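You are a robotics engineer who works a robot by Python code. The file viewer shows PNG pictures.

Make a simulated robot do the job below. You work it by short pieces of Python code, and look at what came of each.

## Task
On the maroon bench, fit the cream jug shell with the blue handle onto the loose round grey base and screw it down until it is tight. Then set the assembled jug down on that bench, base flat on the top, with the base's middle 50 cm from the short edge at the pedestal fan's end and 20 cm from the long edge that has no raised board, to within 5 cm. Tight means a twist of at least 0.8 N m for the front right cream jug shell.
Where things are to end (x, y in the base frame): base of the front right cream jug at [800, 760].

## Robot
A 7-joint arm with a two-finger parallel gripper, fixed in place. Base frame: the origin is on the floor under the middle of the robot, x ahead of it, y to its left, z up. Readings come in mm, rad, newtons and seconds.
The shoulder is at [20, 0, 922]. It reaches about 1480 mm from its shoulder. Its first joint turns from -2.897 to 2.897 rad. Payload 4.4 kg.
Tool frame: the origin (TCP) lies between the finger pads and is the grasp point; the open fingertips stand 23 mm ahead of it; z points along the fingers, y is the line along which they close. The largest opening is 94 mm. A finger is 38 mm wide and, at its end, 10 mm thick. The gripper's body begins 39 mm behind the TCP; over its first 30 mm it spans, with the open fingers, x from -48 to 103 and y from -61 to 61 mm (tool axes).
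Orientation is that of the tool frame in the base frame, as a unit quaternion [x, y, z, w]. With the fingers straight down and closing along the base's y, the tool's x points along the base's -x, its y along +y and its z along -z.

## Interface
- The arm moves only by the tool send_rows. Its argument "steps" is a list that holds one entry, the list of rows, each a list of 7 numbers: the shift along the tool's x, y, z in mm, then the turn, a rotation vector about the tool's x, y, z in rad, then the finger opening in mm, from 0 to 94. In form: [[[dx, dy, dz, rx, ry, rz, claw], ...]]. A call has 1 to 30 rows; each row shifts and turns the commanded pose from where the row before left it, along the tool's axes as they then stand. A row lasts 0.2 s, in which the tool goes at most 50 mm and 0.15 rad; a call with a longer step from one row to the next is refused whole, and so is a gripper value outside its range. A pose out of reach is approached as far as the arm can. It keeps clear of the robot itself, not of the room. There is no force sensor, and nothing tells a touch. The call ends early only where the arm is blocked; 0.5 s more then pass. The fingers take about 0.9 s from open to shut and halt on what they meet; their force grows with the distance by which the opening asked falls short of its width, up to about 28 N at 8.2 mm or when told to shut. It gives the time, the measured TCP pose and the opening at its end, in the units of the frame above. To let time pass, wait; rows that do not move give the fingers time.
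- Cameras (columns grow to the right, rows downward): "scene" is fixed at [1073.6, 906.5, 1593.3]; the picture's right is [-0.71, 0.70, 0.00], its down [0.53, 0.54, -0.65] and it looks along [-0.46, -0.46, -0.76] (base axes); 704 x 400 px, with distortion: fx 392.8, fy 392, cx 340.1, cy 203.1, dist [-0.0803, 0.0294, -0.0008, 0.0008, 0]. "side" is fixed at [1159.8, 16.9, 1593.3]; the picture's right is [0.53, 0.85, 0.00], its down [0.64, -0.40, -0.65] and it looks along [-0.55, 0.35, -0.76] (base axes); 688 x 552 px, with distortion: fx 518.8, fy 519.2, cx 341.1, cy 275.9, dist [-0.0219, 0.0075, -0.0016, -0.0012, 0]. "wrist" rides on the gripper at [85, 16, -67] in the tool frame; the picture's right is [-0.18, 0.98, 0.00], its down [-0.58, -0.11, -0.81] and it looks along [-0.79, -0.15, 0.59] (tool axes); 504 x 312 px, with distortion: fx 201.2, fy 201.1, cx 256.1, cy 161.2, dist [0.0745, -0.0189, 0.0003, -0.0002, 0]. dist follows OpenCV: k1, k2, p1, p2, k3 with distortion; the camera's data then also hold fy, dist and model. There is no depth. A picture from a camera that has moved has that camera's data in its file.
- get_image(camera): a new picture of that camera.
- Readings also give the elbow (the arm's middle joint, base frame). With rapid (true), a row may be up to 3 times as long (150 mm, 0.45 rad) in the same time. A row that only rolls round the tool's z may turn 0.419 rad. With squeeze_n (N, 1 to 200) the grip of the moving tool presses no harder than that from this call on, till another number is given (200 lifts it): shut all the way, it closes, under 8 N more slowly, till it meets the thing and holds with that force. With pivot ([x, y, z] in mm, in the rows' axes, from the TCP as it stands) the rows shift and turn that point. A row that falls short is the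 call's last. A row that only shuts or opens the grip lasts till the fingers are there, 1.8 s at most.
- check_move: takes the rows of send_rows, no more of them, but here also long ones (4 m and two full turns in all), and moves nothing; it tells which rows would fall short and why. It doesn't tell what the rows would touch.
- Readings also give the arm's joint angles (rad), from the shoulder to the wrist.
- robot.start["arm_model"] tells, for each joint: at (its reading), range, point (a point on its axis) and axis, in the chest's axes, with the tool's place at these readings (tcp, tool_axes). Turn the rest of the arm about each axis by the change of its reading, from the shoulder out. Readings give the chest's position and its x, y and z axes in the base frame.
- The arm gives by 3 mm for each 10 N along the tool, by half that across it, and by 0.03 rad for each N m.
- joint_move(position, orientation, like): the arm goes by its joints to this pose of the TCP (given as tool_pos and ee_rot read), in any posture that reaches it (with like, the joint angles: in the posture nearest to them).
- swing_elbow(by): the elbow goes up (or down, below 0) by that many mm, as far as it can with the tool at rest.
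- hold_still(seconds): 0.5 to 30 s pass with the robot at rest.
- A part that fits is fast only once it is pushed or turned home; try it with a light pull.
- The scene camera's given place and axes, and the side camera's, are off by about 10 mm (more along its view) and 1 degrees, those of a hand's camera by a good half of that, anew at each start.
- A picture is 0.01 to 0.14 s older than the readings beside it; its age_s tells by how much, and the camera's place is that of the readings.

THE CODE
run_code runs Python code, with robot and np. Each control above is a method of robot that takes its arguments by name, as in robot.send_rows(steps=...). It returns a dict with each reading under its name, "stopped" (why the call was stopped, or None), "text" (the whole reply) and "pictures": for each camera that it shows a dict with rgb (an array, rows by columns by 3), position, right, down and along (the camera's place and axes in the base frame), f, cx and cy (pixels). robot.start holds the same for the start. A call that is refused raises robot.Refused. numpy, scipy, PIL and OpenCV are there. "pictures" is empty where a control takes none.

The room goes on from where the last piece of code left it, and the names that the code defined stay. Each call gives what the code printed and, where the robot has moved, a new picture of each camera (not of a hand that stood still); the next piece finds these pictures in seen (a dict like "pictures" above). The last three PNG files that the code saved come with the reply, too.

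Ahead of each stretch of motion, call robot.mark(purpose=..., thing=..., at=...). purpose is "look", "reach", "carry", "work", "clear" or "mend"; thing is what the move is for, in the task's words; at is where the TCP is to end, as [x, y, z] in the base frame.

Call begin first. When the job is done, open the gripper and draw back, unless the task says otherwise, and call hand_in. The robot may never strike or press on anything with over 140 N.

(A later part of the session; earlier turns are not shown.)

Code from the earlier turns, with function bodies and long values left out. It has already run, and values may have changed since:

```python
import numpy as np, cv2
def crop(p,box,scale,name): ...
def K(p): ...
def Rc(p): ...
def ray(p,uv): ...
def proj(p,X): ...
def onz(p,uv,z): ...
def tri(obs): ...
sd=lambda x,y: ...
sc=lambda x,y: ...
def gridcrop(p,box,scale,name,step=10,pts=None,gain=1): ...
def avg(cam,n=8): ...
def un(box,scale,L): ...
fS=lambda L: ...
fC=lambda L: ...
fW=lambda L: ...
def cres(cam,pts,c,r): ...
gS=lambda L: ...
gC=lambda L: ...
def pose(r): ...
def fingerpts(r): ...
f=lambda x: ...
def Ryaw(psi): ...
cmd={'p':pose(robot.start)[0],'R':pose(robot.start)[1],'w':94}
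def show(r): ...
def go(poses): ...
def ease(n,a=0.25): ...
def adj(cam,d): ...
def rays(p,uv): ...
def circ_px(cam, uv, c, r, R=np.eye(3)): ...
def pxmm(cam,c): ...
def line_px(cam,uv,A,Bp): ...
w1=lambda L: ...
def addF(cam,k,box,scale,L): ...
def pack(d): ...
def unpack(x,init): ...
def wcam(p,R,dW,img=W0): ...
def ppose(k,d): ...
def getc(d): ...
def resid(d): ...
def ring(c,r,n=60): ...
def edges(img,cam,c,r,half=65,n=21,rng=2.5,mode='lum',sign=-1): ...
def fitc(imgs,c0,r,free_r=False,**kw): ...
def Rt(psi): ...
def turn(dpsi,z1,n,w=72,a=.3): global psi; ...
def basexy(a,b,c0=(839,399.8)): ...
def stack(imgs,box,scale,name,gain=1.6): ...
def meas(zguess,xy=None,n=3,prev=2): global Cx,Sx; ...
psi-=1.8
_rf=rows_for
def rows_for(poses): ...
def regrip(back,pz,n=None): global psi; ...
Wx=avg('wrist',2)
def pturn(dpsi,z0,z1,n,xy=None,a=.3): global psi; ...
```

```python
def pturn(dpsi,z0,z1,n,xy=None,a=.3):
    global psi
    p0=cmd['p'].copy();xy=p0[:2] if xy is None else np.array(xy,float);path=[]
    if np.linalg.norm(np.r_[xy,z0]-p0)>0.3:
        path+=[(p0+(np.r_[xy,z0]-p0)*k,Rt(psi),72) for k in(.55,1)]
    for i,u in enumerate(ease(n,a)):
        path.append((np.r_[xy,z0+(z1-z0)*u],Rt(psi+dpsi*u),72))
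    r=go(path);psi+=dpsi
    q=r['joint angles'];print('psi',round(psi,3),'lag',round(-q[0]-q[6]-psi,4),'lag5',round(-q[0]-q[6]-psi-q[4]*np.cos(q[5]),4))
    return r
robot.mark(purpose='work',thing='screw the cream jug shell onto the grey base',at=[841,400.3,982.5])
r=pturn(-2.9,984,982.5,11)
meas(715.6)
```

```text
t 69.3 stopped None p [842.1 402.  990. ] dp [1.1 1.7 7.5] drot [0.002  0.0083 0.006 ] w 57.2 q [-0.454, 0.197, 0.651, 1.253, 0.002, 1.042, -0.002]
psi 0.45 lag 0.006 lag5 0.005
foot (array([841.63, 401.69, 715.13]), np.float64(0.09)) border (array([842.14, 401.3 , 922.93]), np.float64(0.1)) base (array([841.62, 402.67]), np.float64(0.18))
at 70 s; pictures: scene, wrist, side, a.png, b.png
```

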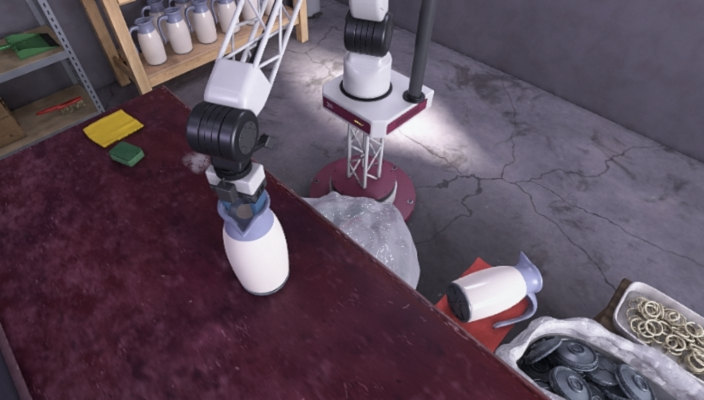

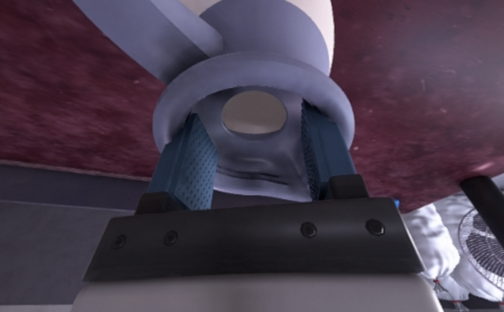

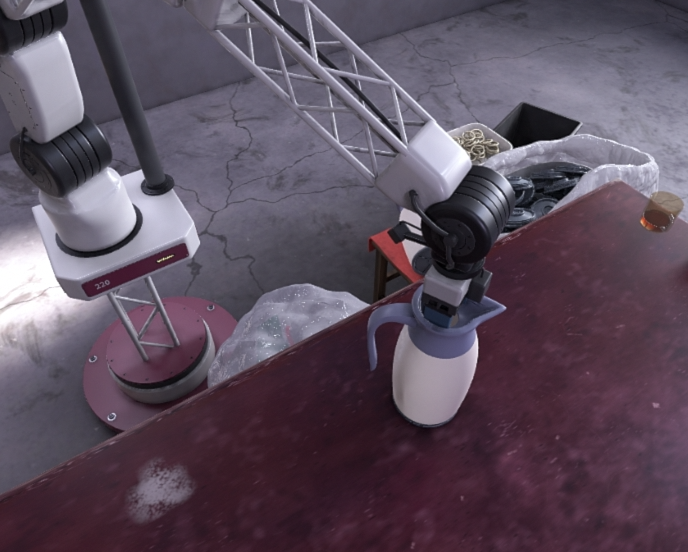

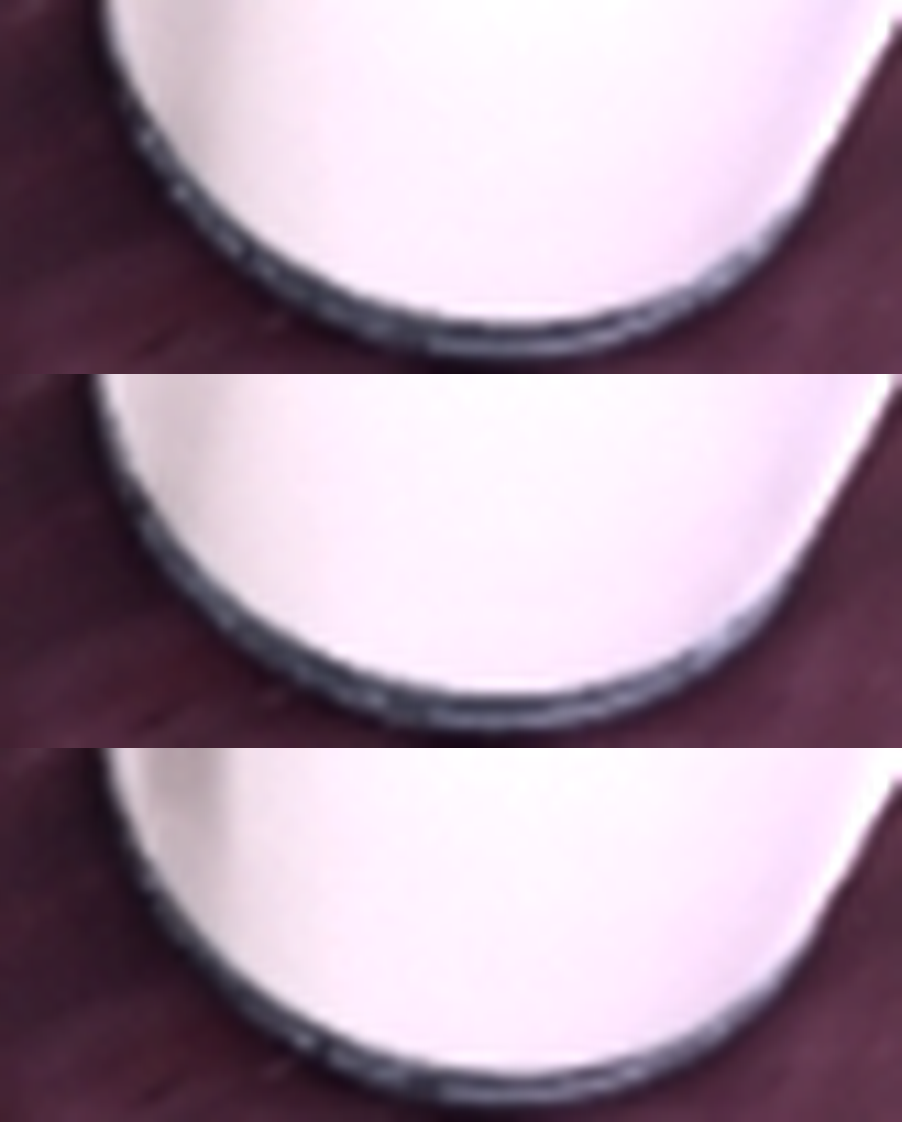

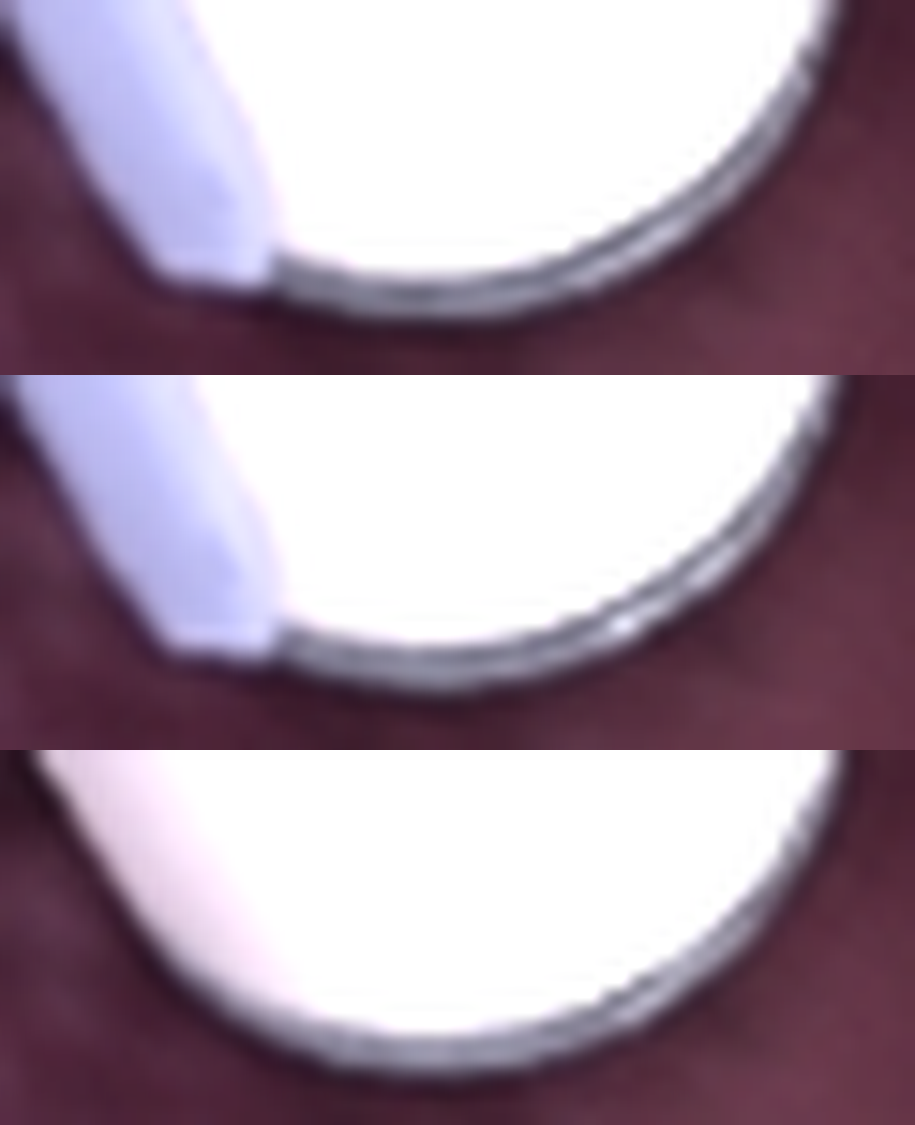

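```python
robot.mark(purpose='work',thing='screw the cream jug shell onto the grey base',at=[841,400.3,980.5])
r=pturn(-2.9,982.5,980.5,11)
meas(713.5)
```

```text
t 73.2 stopped None p [841.8 401.4 988. ] dp [0.8 1.1 7.5] drot [ 0.0012 -0.0023 -0.0019] w 57.2 q [-0.454, 0.192, 0.658, 1.251, 0.0, 1.033, 2.906]
psi -2.45 lag -0.002 lag5 -0.002
foot (array([842.56, 400.97, 713.52]), np.float64(0.12)) border (array([841.37, 400.06, 921.26]), np.float64(0.08)) base (array([841.93, 401.84]), np.float64(0.33))
at 74 s; pictures: scene, wrist, side, a.png, b.png
```

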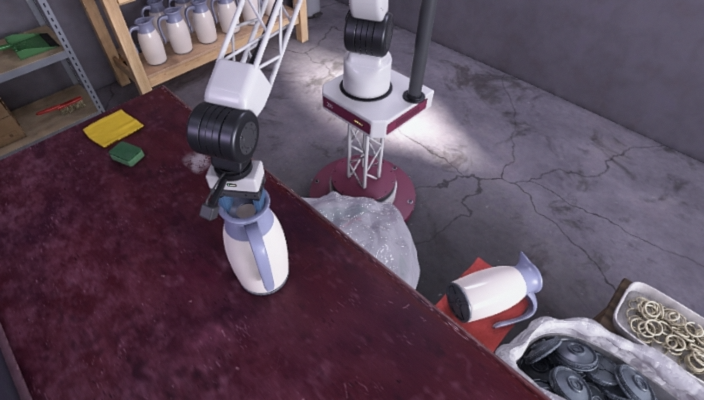

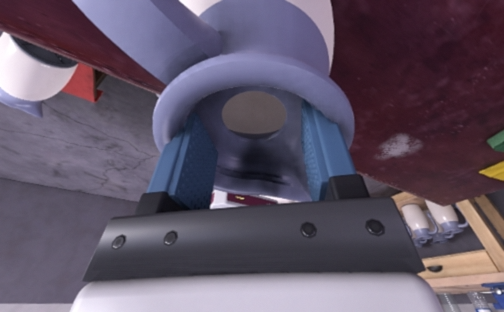

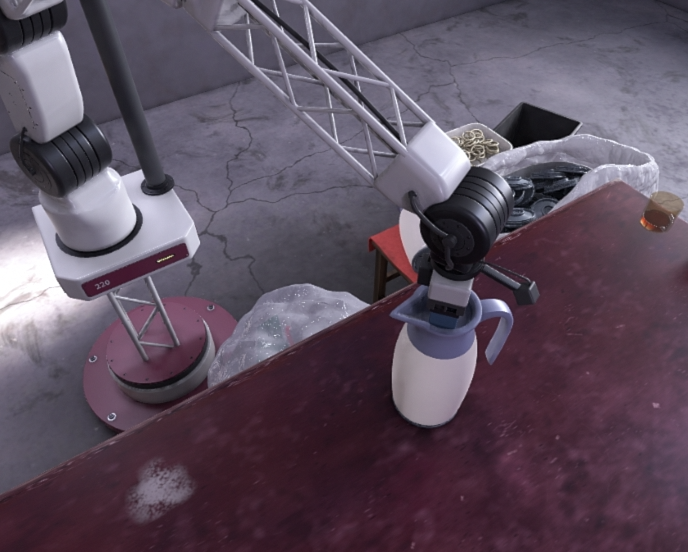

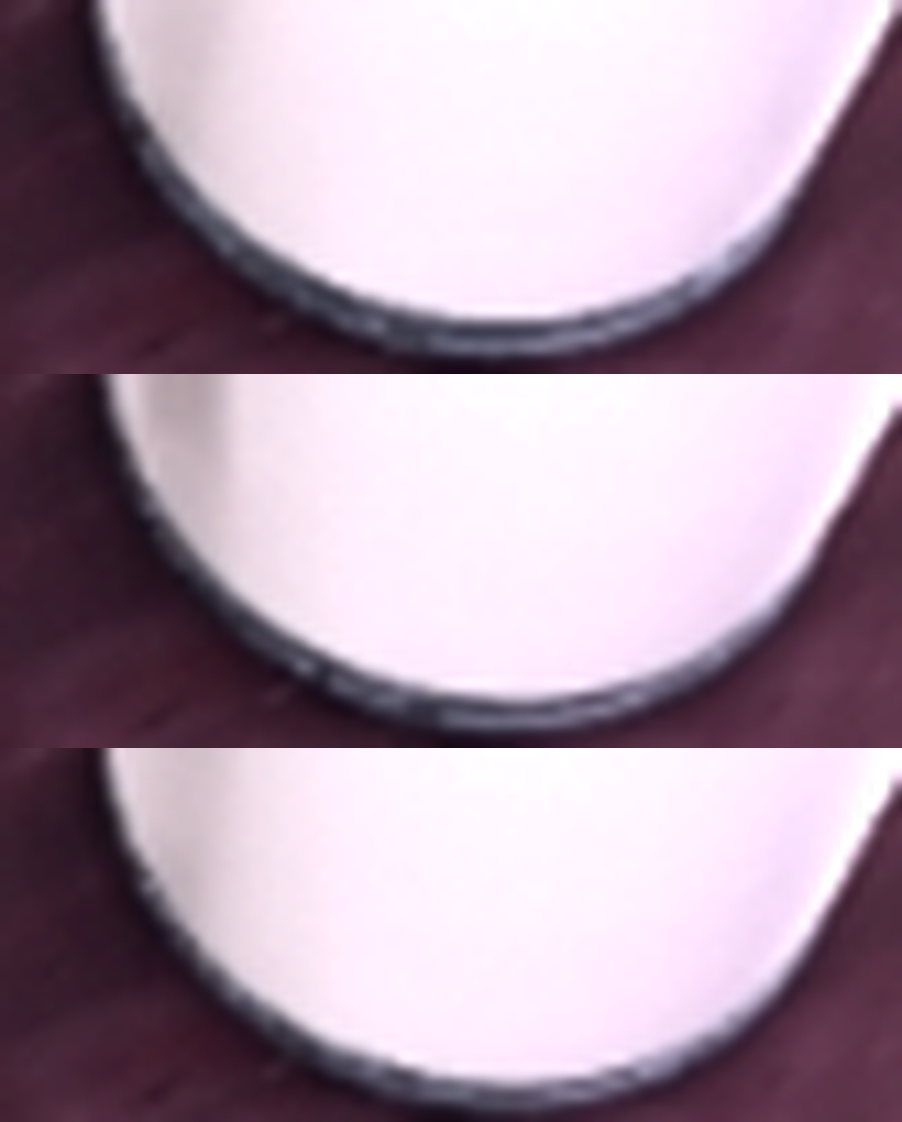

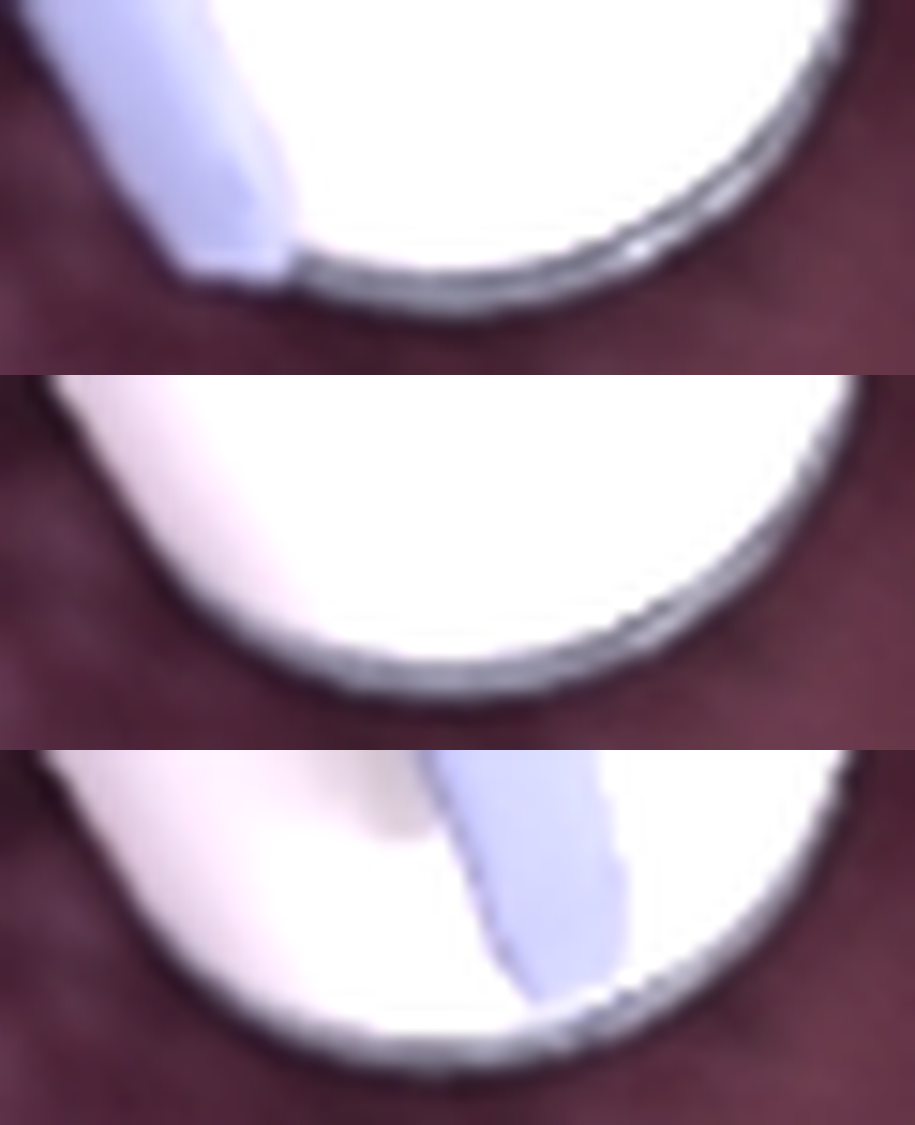

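```python
robot.mark(purpose='work',thing='grip the cream jug shell anew to screw it on',at=[841.5,400.5,987.6])
r=regrip(4.12,[841.5,400.5,987.6],n=12)
robot.mark(purpose='work',thing='screw the cream jug shell onto the grey base',at=[841.5,400.5,978.7])
r=pturn(-2.0,980,978.7,8)
meas(712.3)
```

```text
every row is in reach
t 83.1 stopped None p [841.7 401.8 988. ] dp [0.2 1.3 0.4] drot [ 0.0013 -0.0017 -0.003 ] w 57.1 q [-0.456, 0.197, 0.649, 1.258, -0.005, 1.031, -1.211]
t 85.6 stopped None p [842.6 402.  986.3] dp [1.1 1.5 7.6] drot [-0.0066  0.0073  0.0003] w 57.1 q [-0.454, 0.211, 0.63, 1.267, -0.005, 1.038, 0.789]
psi -0.33 lag -0.005 lag5 -0.0025
foot (array([841.83, 400.58, 710.89]), np.float64(0.2)) border (array([841.41, 400.61, 919.74]), np.float64(0.08)) base (array([839.96, 402.1 ]), np.float64(0.58))
at 87 s; pictures: scene, wrist, side, a.png, b.png
```

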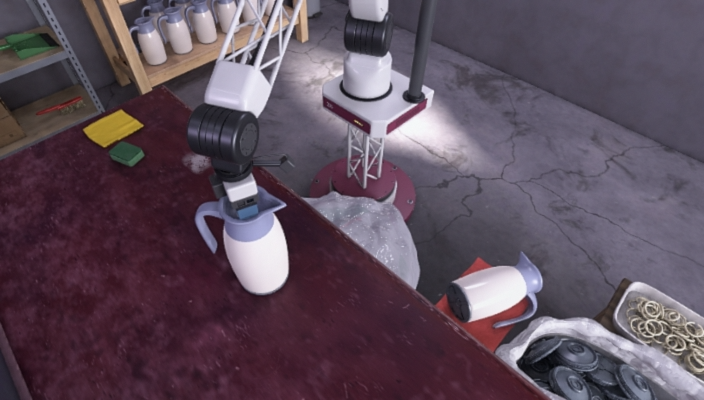

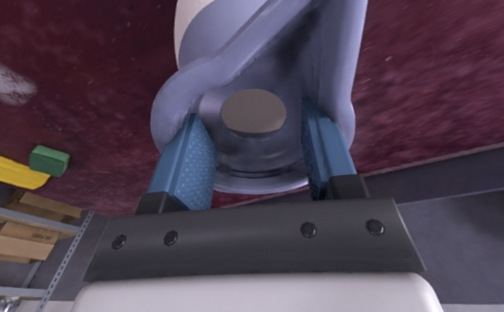

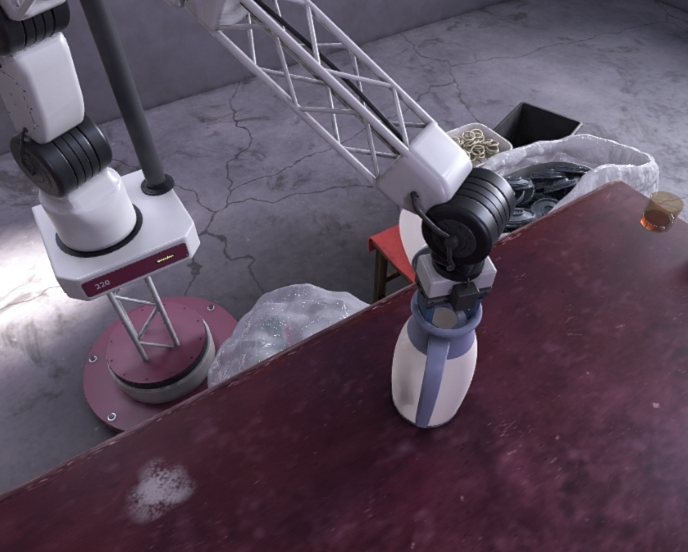

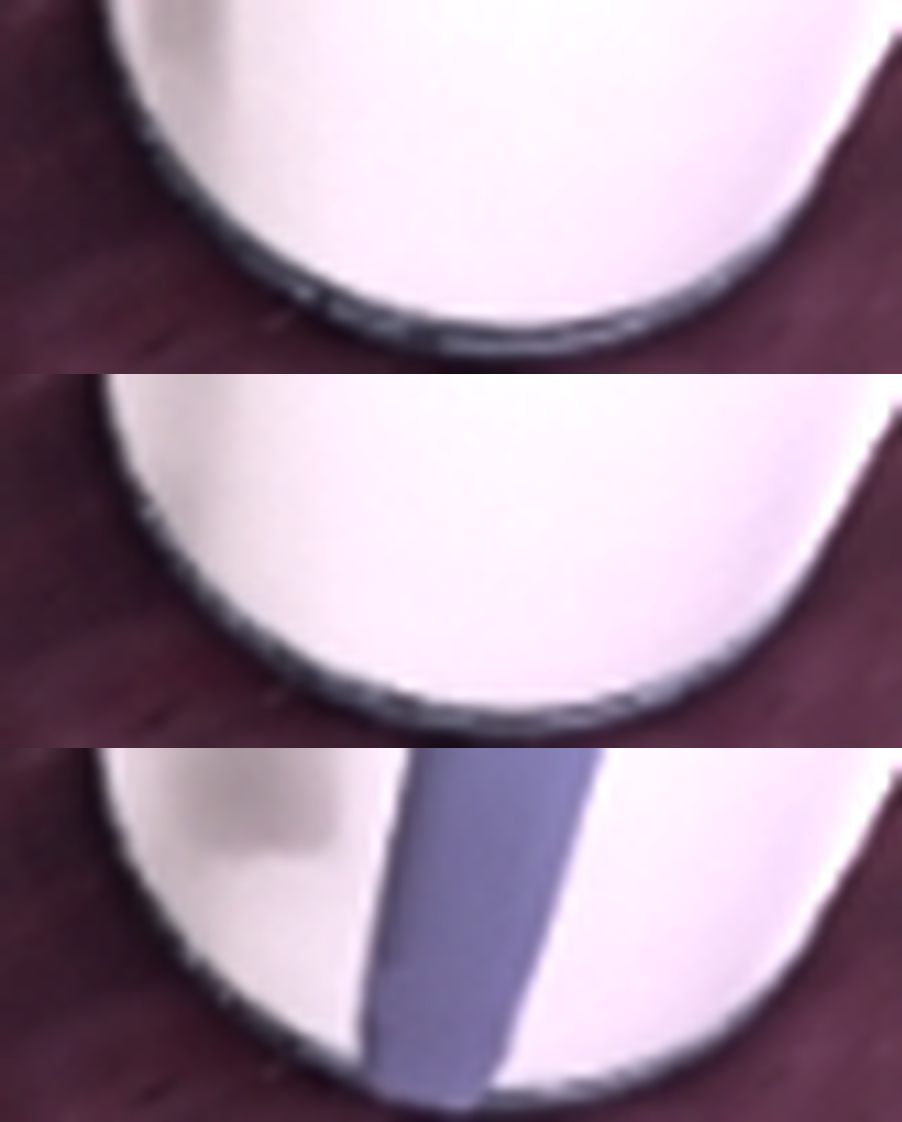

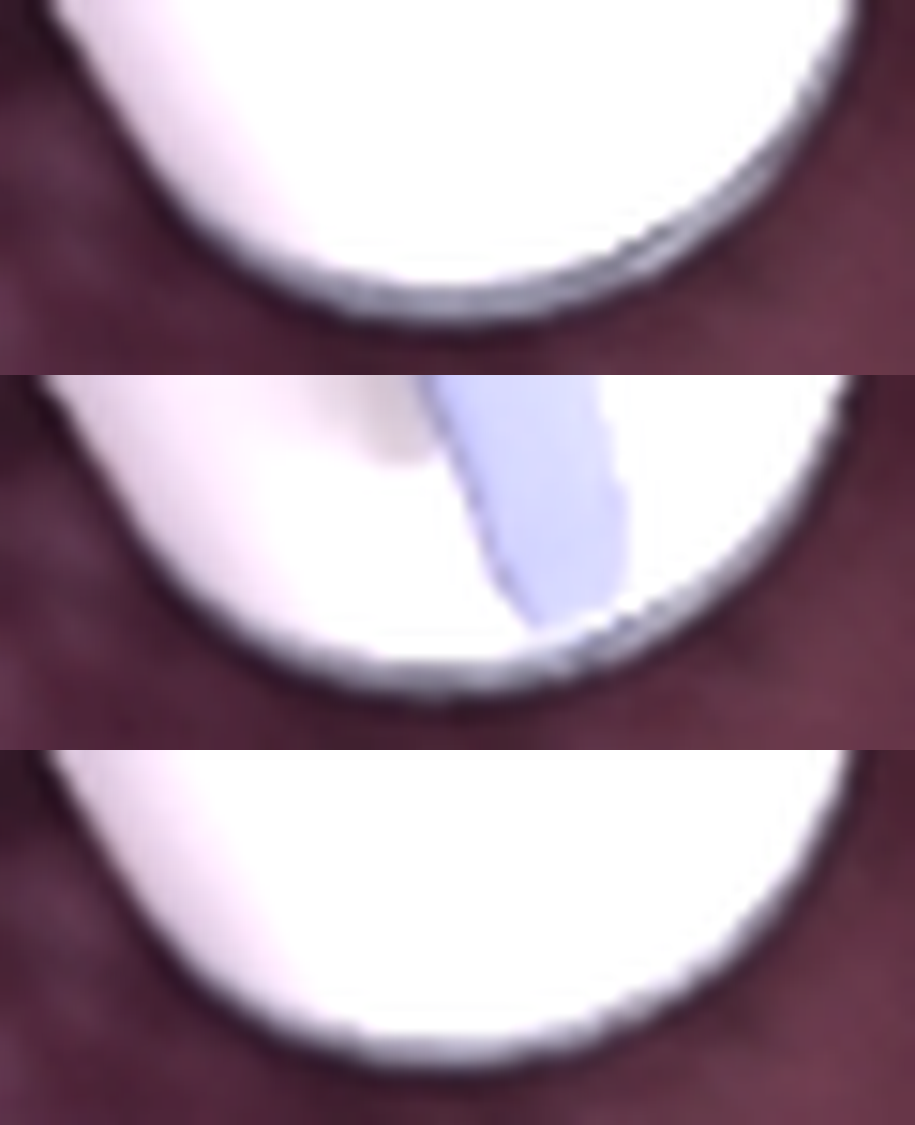

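```python
robot.mark(purpose='work',thing='screw the cream jug shell onto the grey base',at=[841.5,400.5,977.3])
r=pturn(-2.1,978.7,977.3,9)
meas(710.5)
```

```text
t 89.0 stopped None p [842.  401.6 986.4] dp [0.5 1.1 9.1] drot [ 0.0034  0.0091 -0.0004] w 57.2 q [-0.454, 0.206, 0.641, 1.262, 0.003, 1.037, 2.882]
psi -2.43 lag 0.002 lag5 0.0005
foot (array([842.56, 402.01, 708.22]), np.float64(0.21)) border (array([842.45, 401.48, 918.61]), np.float64(0.1)) base (array([840.37, 403.17]), np.float64(0.38))
at 90 s; pictures: scene, wrist, side, a.png, b.png
```

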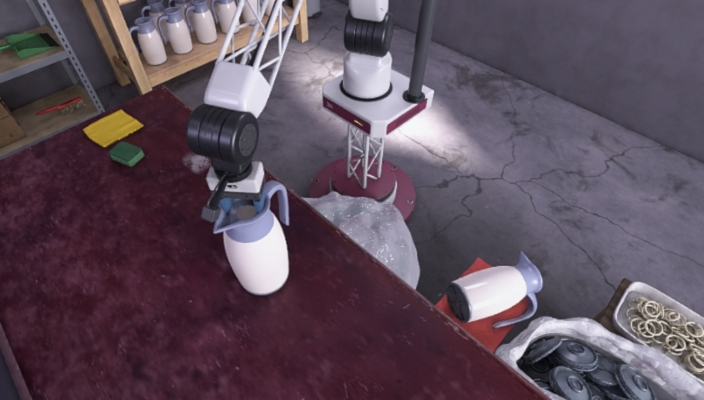

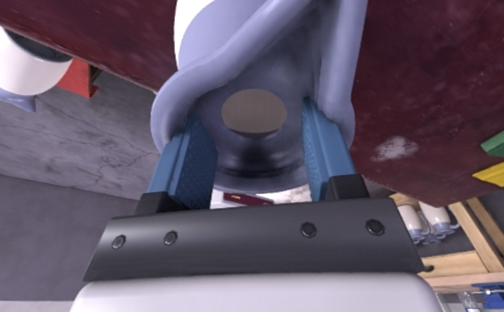

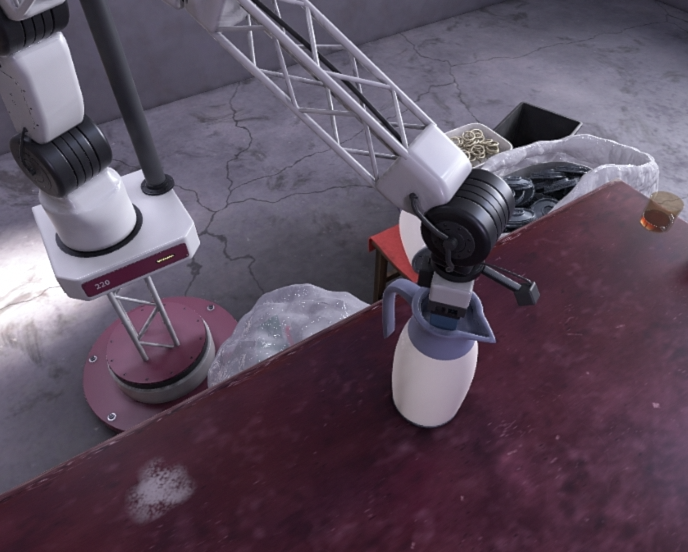

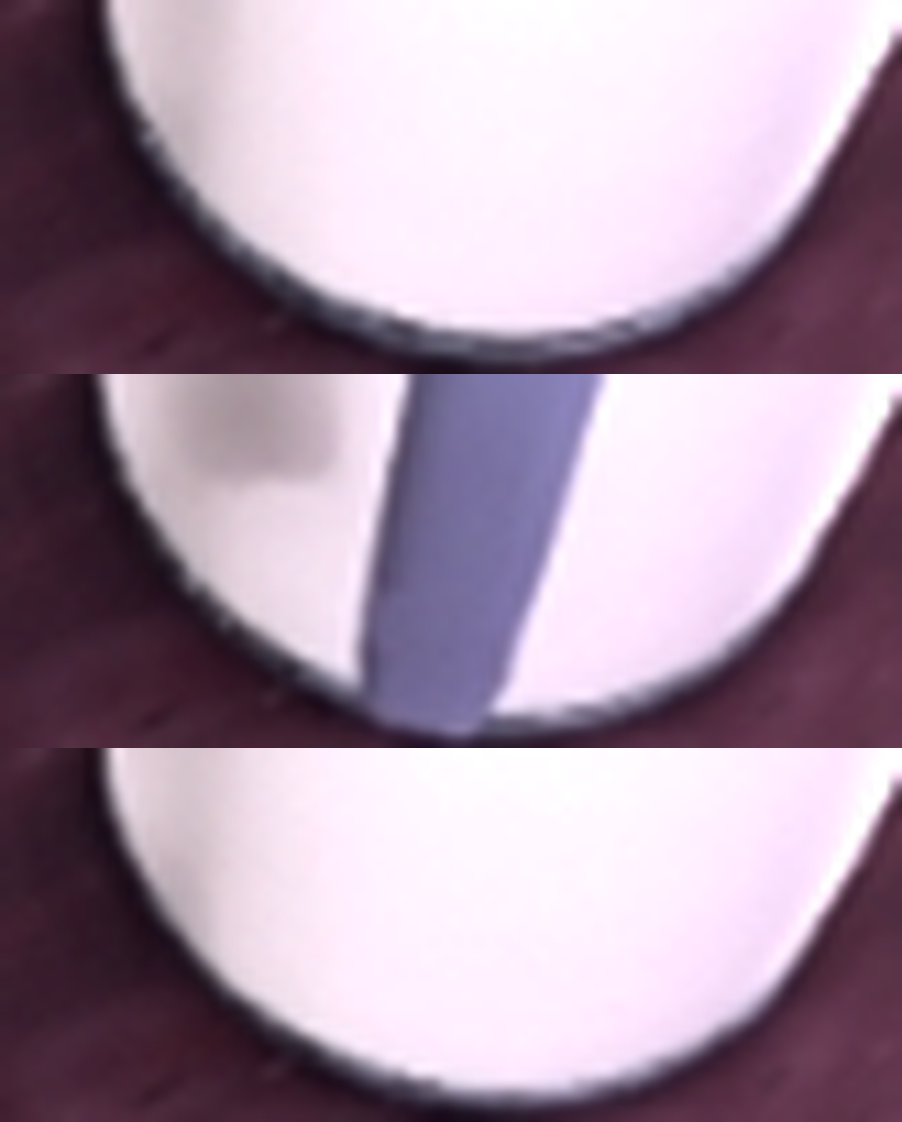

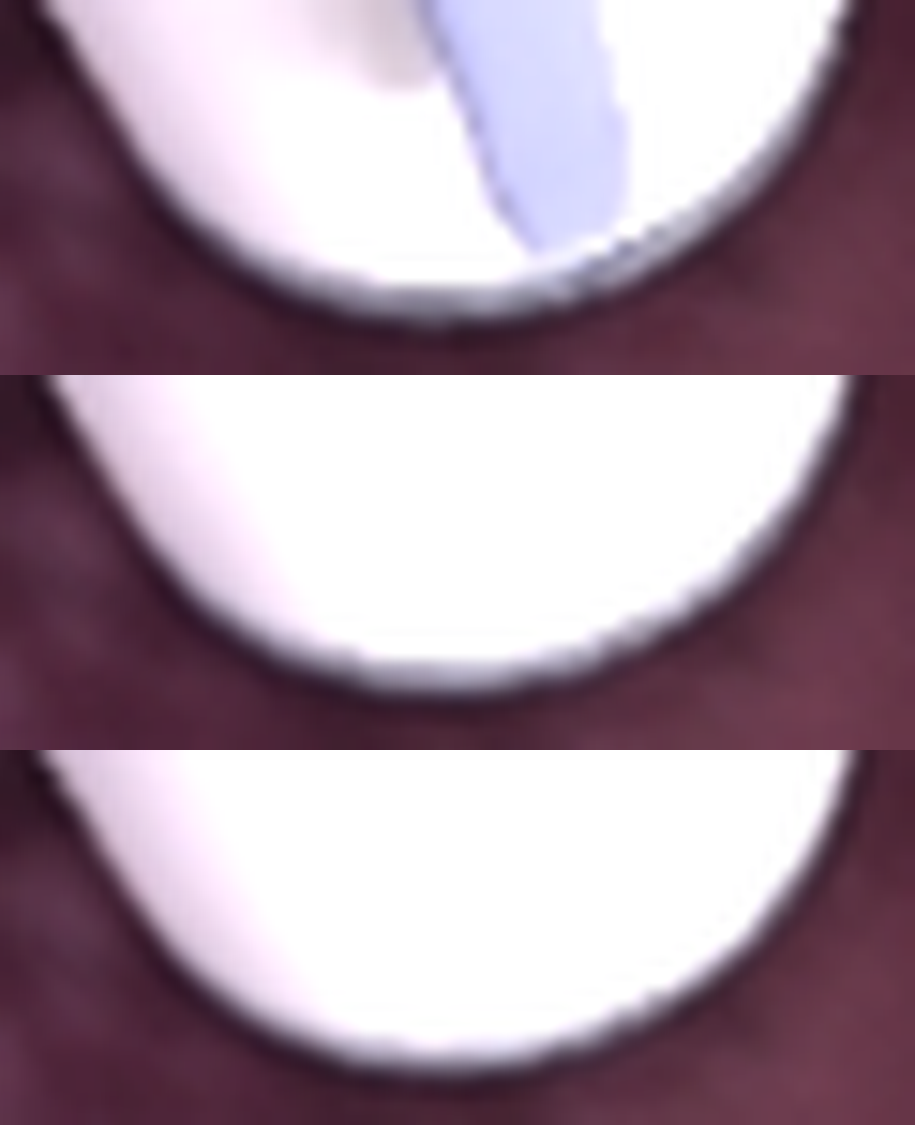

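```python
robot.mark(purpose='work',thing='grip the cream jug shell anew to screw it on',at=[842,401,984.9])
r=regrip(5.8,[842,401,984.9])
rfree=r
robot.mark(purpose='work',thing='screw the cream jug shell onto the grey base',at=[842,401,976.3])
r=pturn(-1.6,977.3,976.3,7)
meas(709.5)
```

```text
every row is in reach
t 100.1 stopped None p [842.1 402.3 984.6] dp [ 0.1  1.3 -0.3] drot [ 0.001  0.004 -0.008] w 57.5 q [-0.456, 0.199, 0.656, 1.251, 0.0, 1.037, -2.908]
t 102.5 stopped None p [844.7 403.1 984.9] dp [2.7 2.1 8.6] drot [ 0.001   0.004  -0.0023] w 57.3 q [-0.454, 0.209, 0.641, 1.26, 0.0, 1.03, -1.312]
psi 1.77 lag -0.004 lag5 -0.004
foot (array([845.03, 400.34, 707.34]), np.float64(0.12)) border (array([844.16, 399.58, 917.57]), np.float64(0.1)) base (array([843.35, 401.03]), np.float64(0.39))
at 104 s; pictures: scene, wrist, side, a.png, b.png
```

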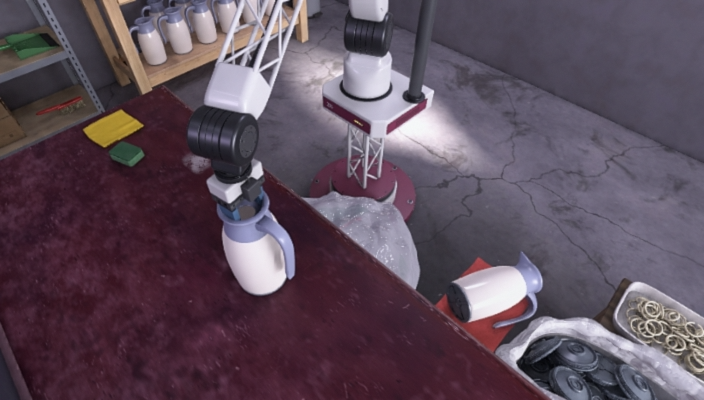

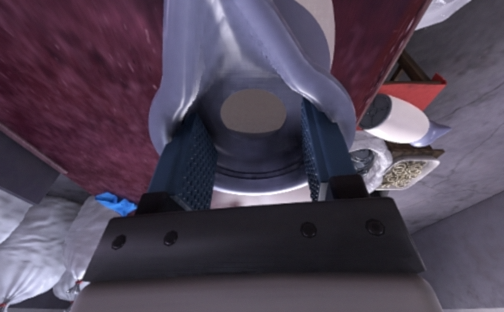

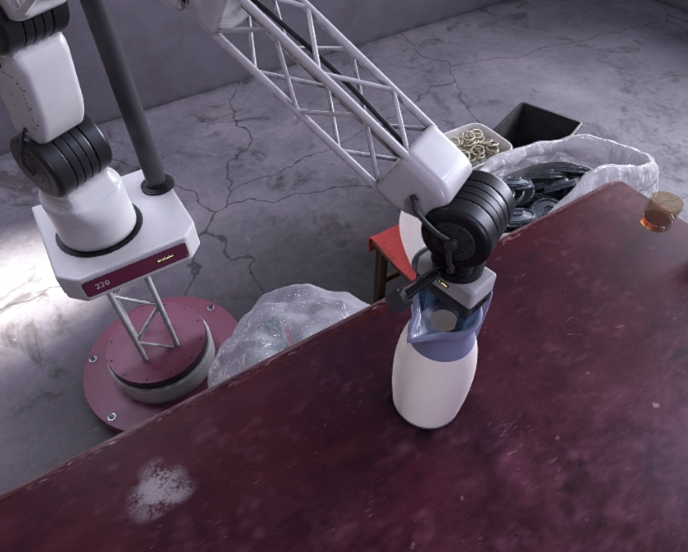

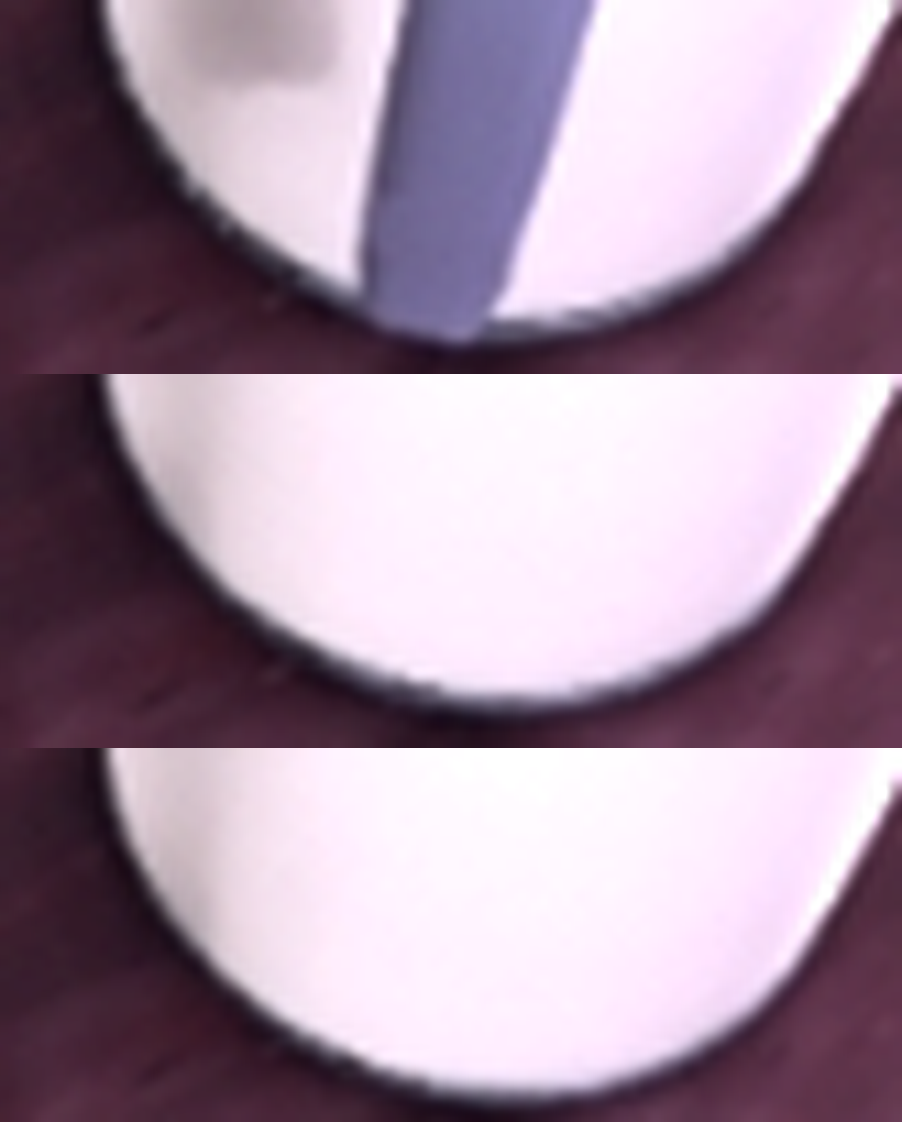

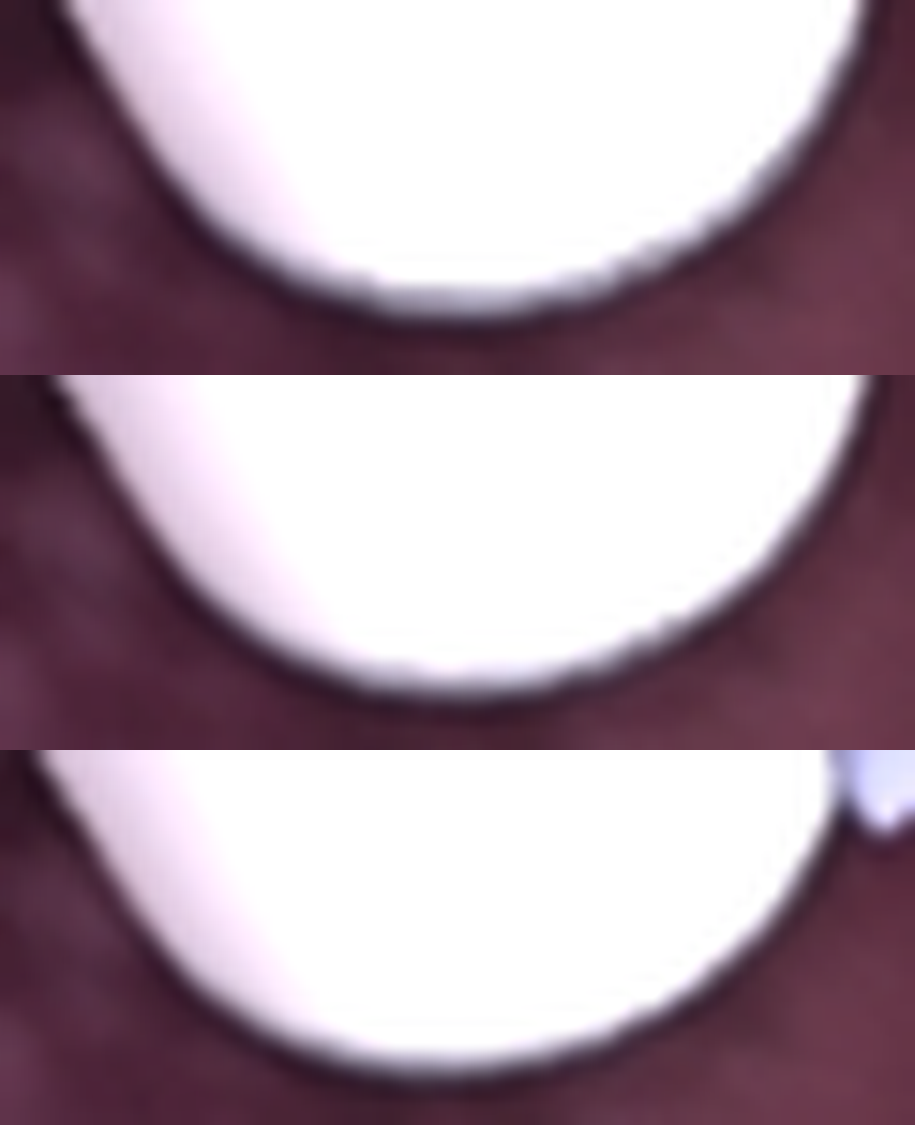

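```python
robot.mark(purpose='work',thing='screw the cream jug shell onto the grey base',at=[842,401,975.4])
r=pturn(-1.4,976.3,975.4,7)
meas(708)
```

```text
t 105.6 stopped None p [843.7 400.6 982. ] dp [ 1.7 -0.4  6.6] drot [-0.0022 -0.0007  0.0001] w 57.3 q [-0.456, 0.213, 0.63, 1.272, -0.005, 1.025, 0.091]
psi 0.37 lag -0.005 lag5 -0.0024
foot (array([841.9 , 400.29, 706.7 ]), np.float64(0.13)) border (array([841.2 , 400.15, 916.66]), np.float64(0.08)) base (array([840.49, 400.92]), np.float64(0.25))
at 107 s; pictures: scene, wrist, side, a.png, b.png
```

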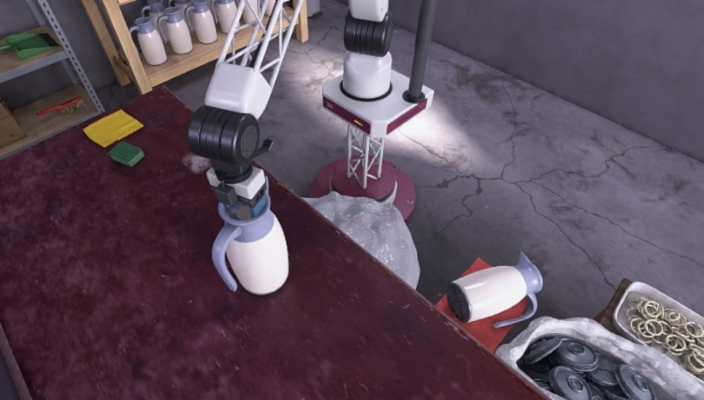

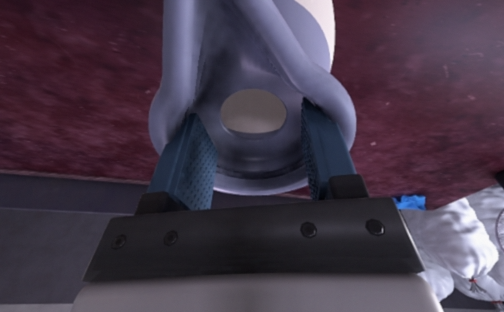

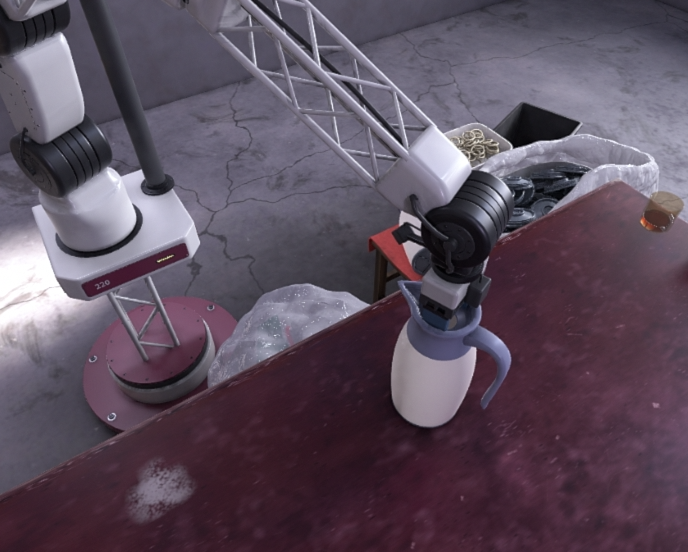

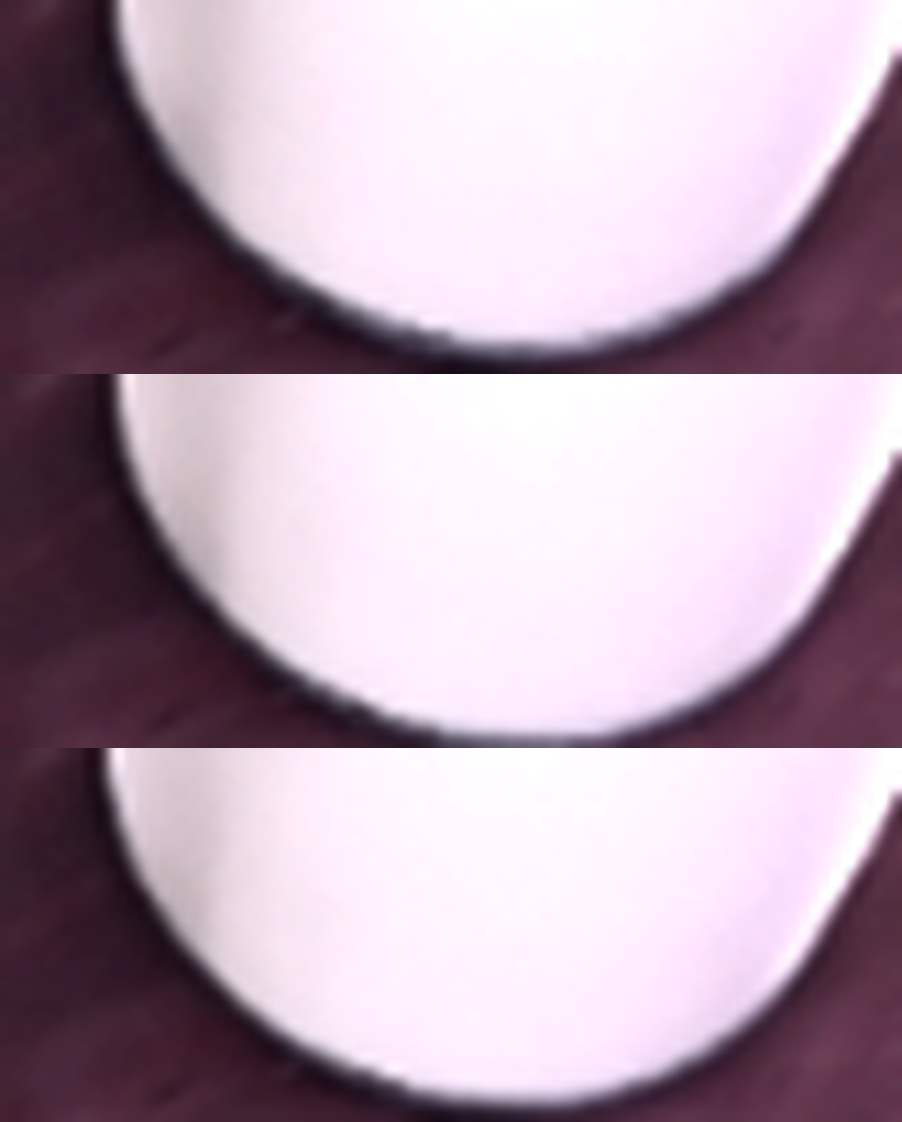

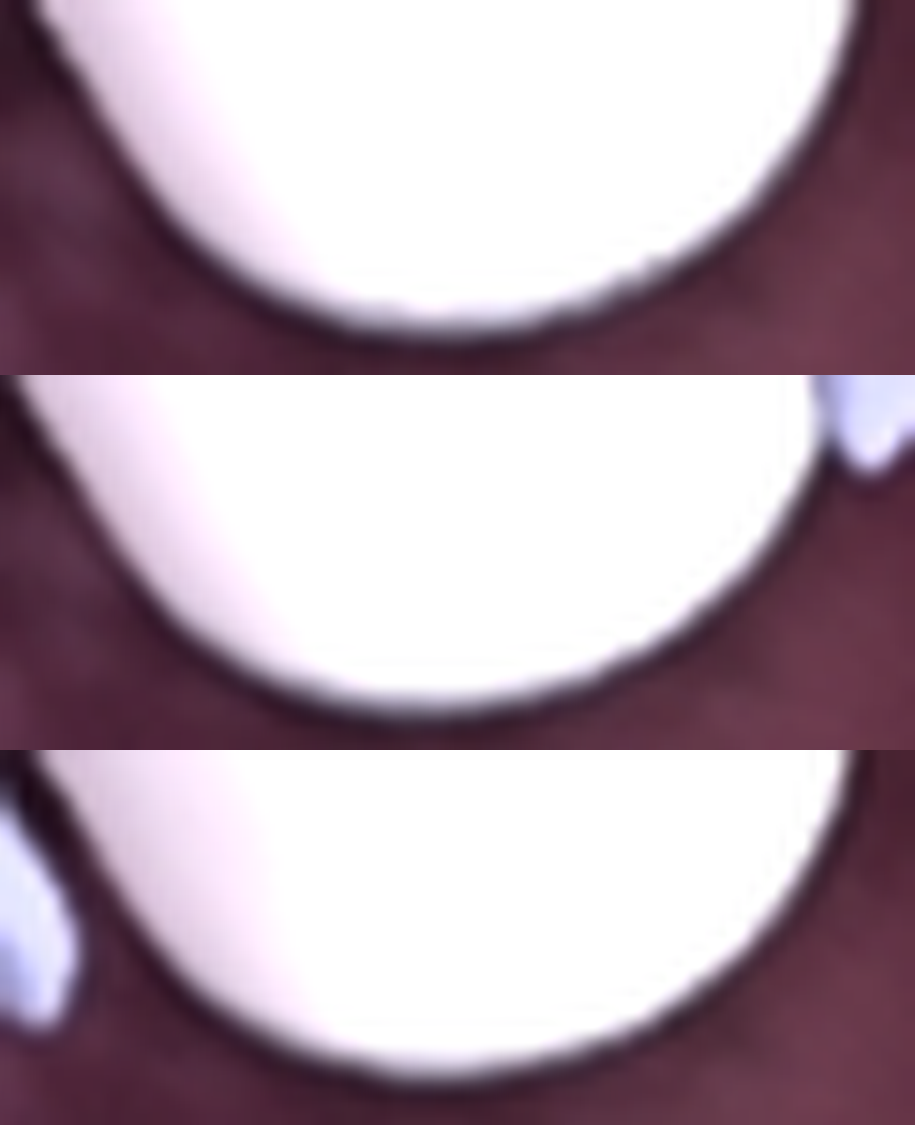

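```python
robot.mark(purpose='work',thing='screw the cream jug shell onto the grey base',at=[842,401,974.6])
r=pturn(-1.3,975.4,974.6,7)
meas(707)
```

```text
t 108.7 stopped None p [843.  403.2 982.8] dp [1.  2.2 8.2] drot [0.0019 0.0013 0.0081] w 57.3 q [-0.456, 0.204, 0.653, 1.253, -0.002, 1.03, 1.379]
psi -0.93 lag 0.007 lag5 0.008
foot (array([842.7 , 403.8 , 706.26]), np.float64(0.14)) border (array([842.61, 403.02, 916.81]), np.float64(0.08)) base (array([841.56, 403.54]), np.float64(0.42))
at 110 s; pictures: scene, wrist, side, a.png, b.png
```

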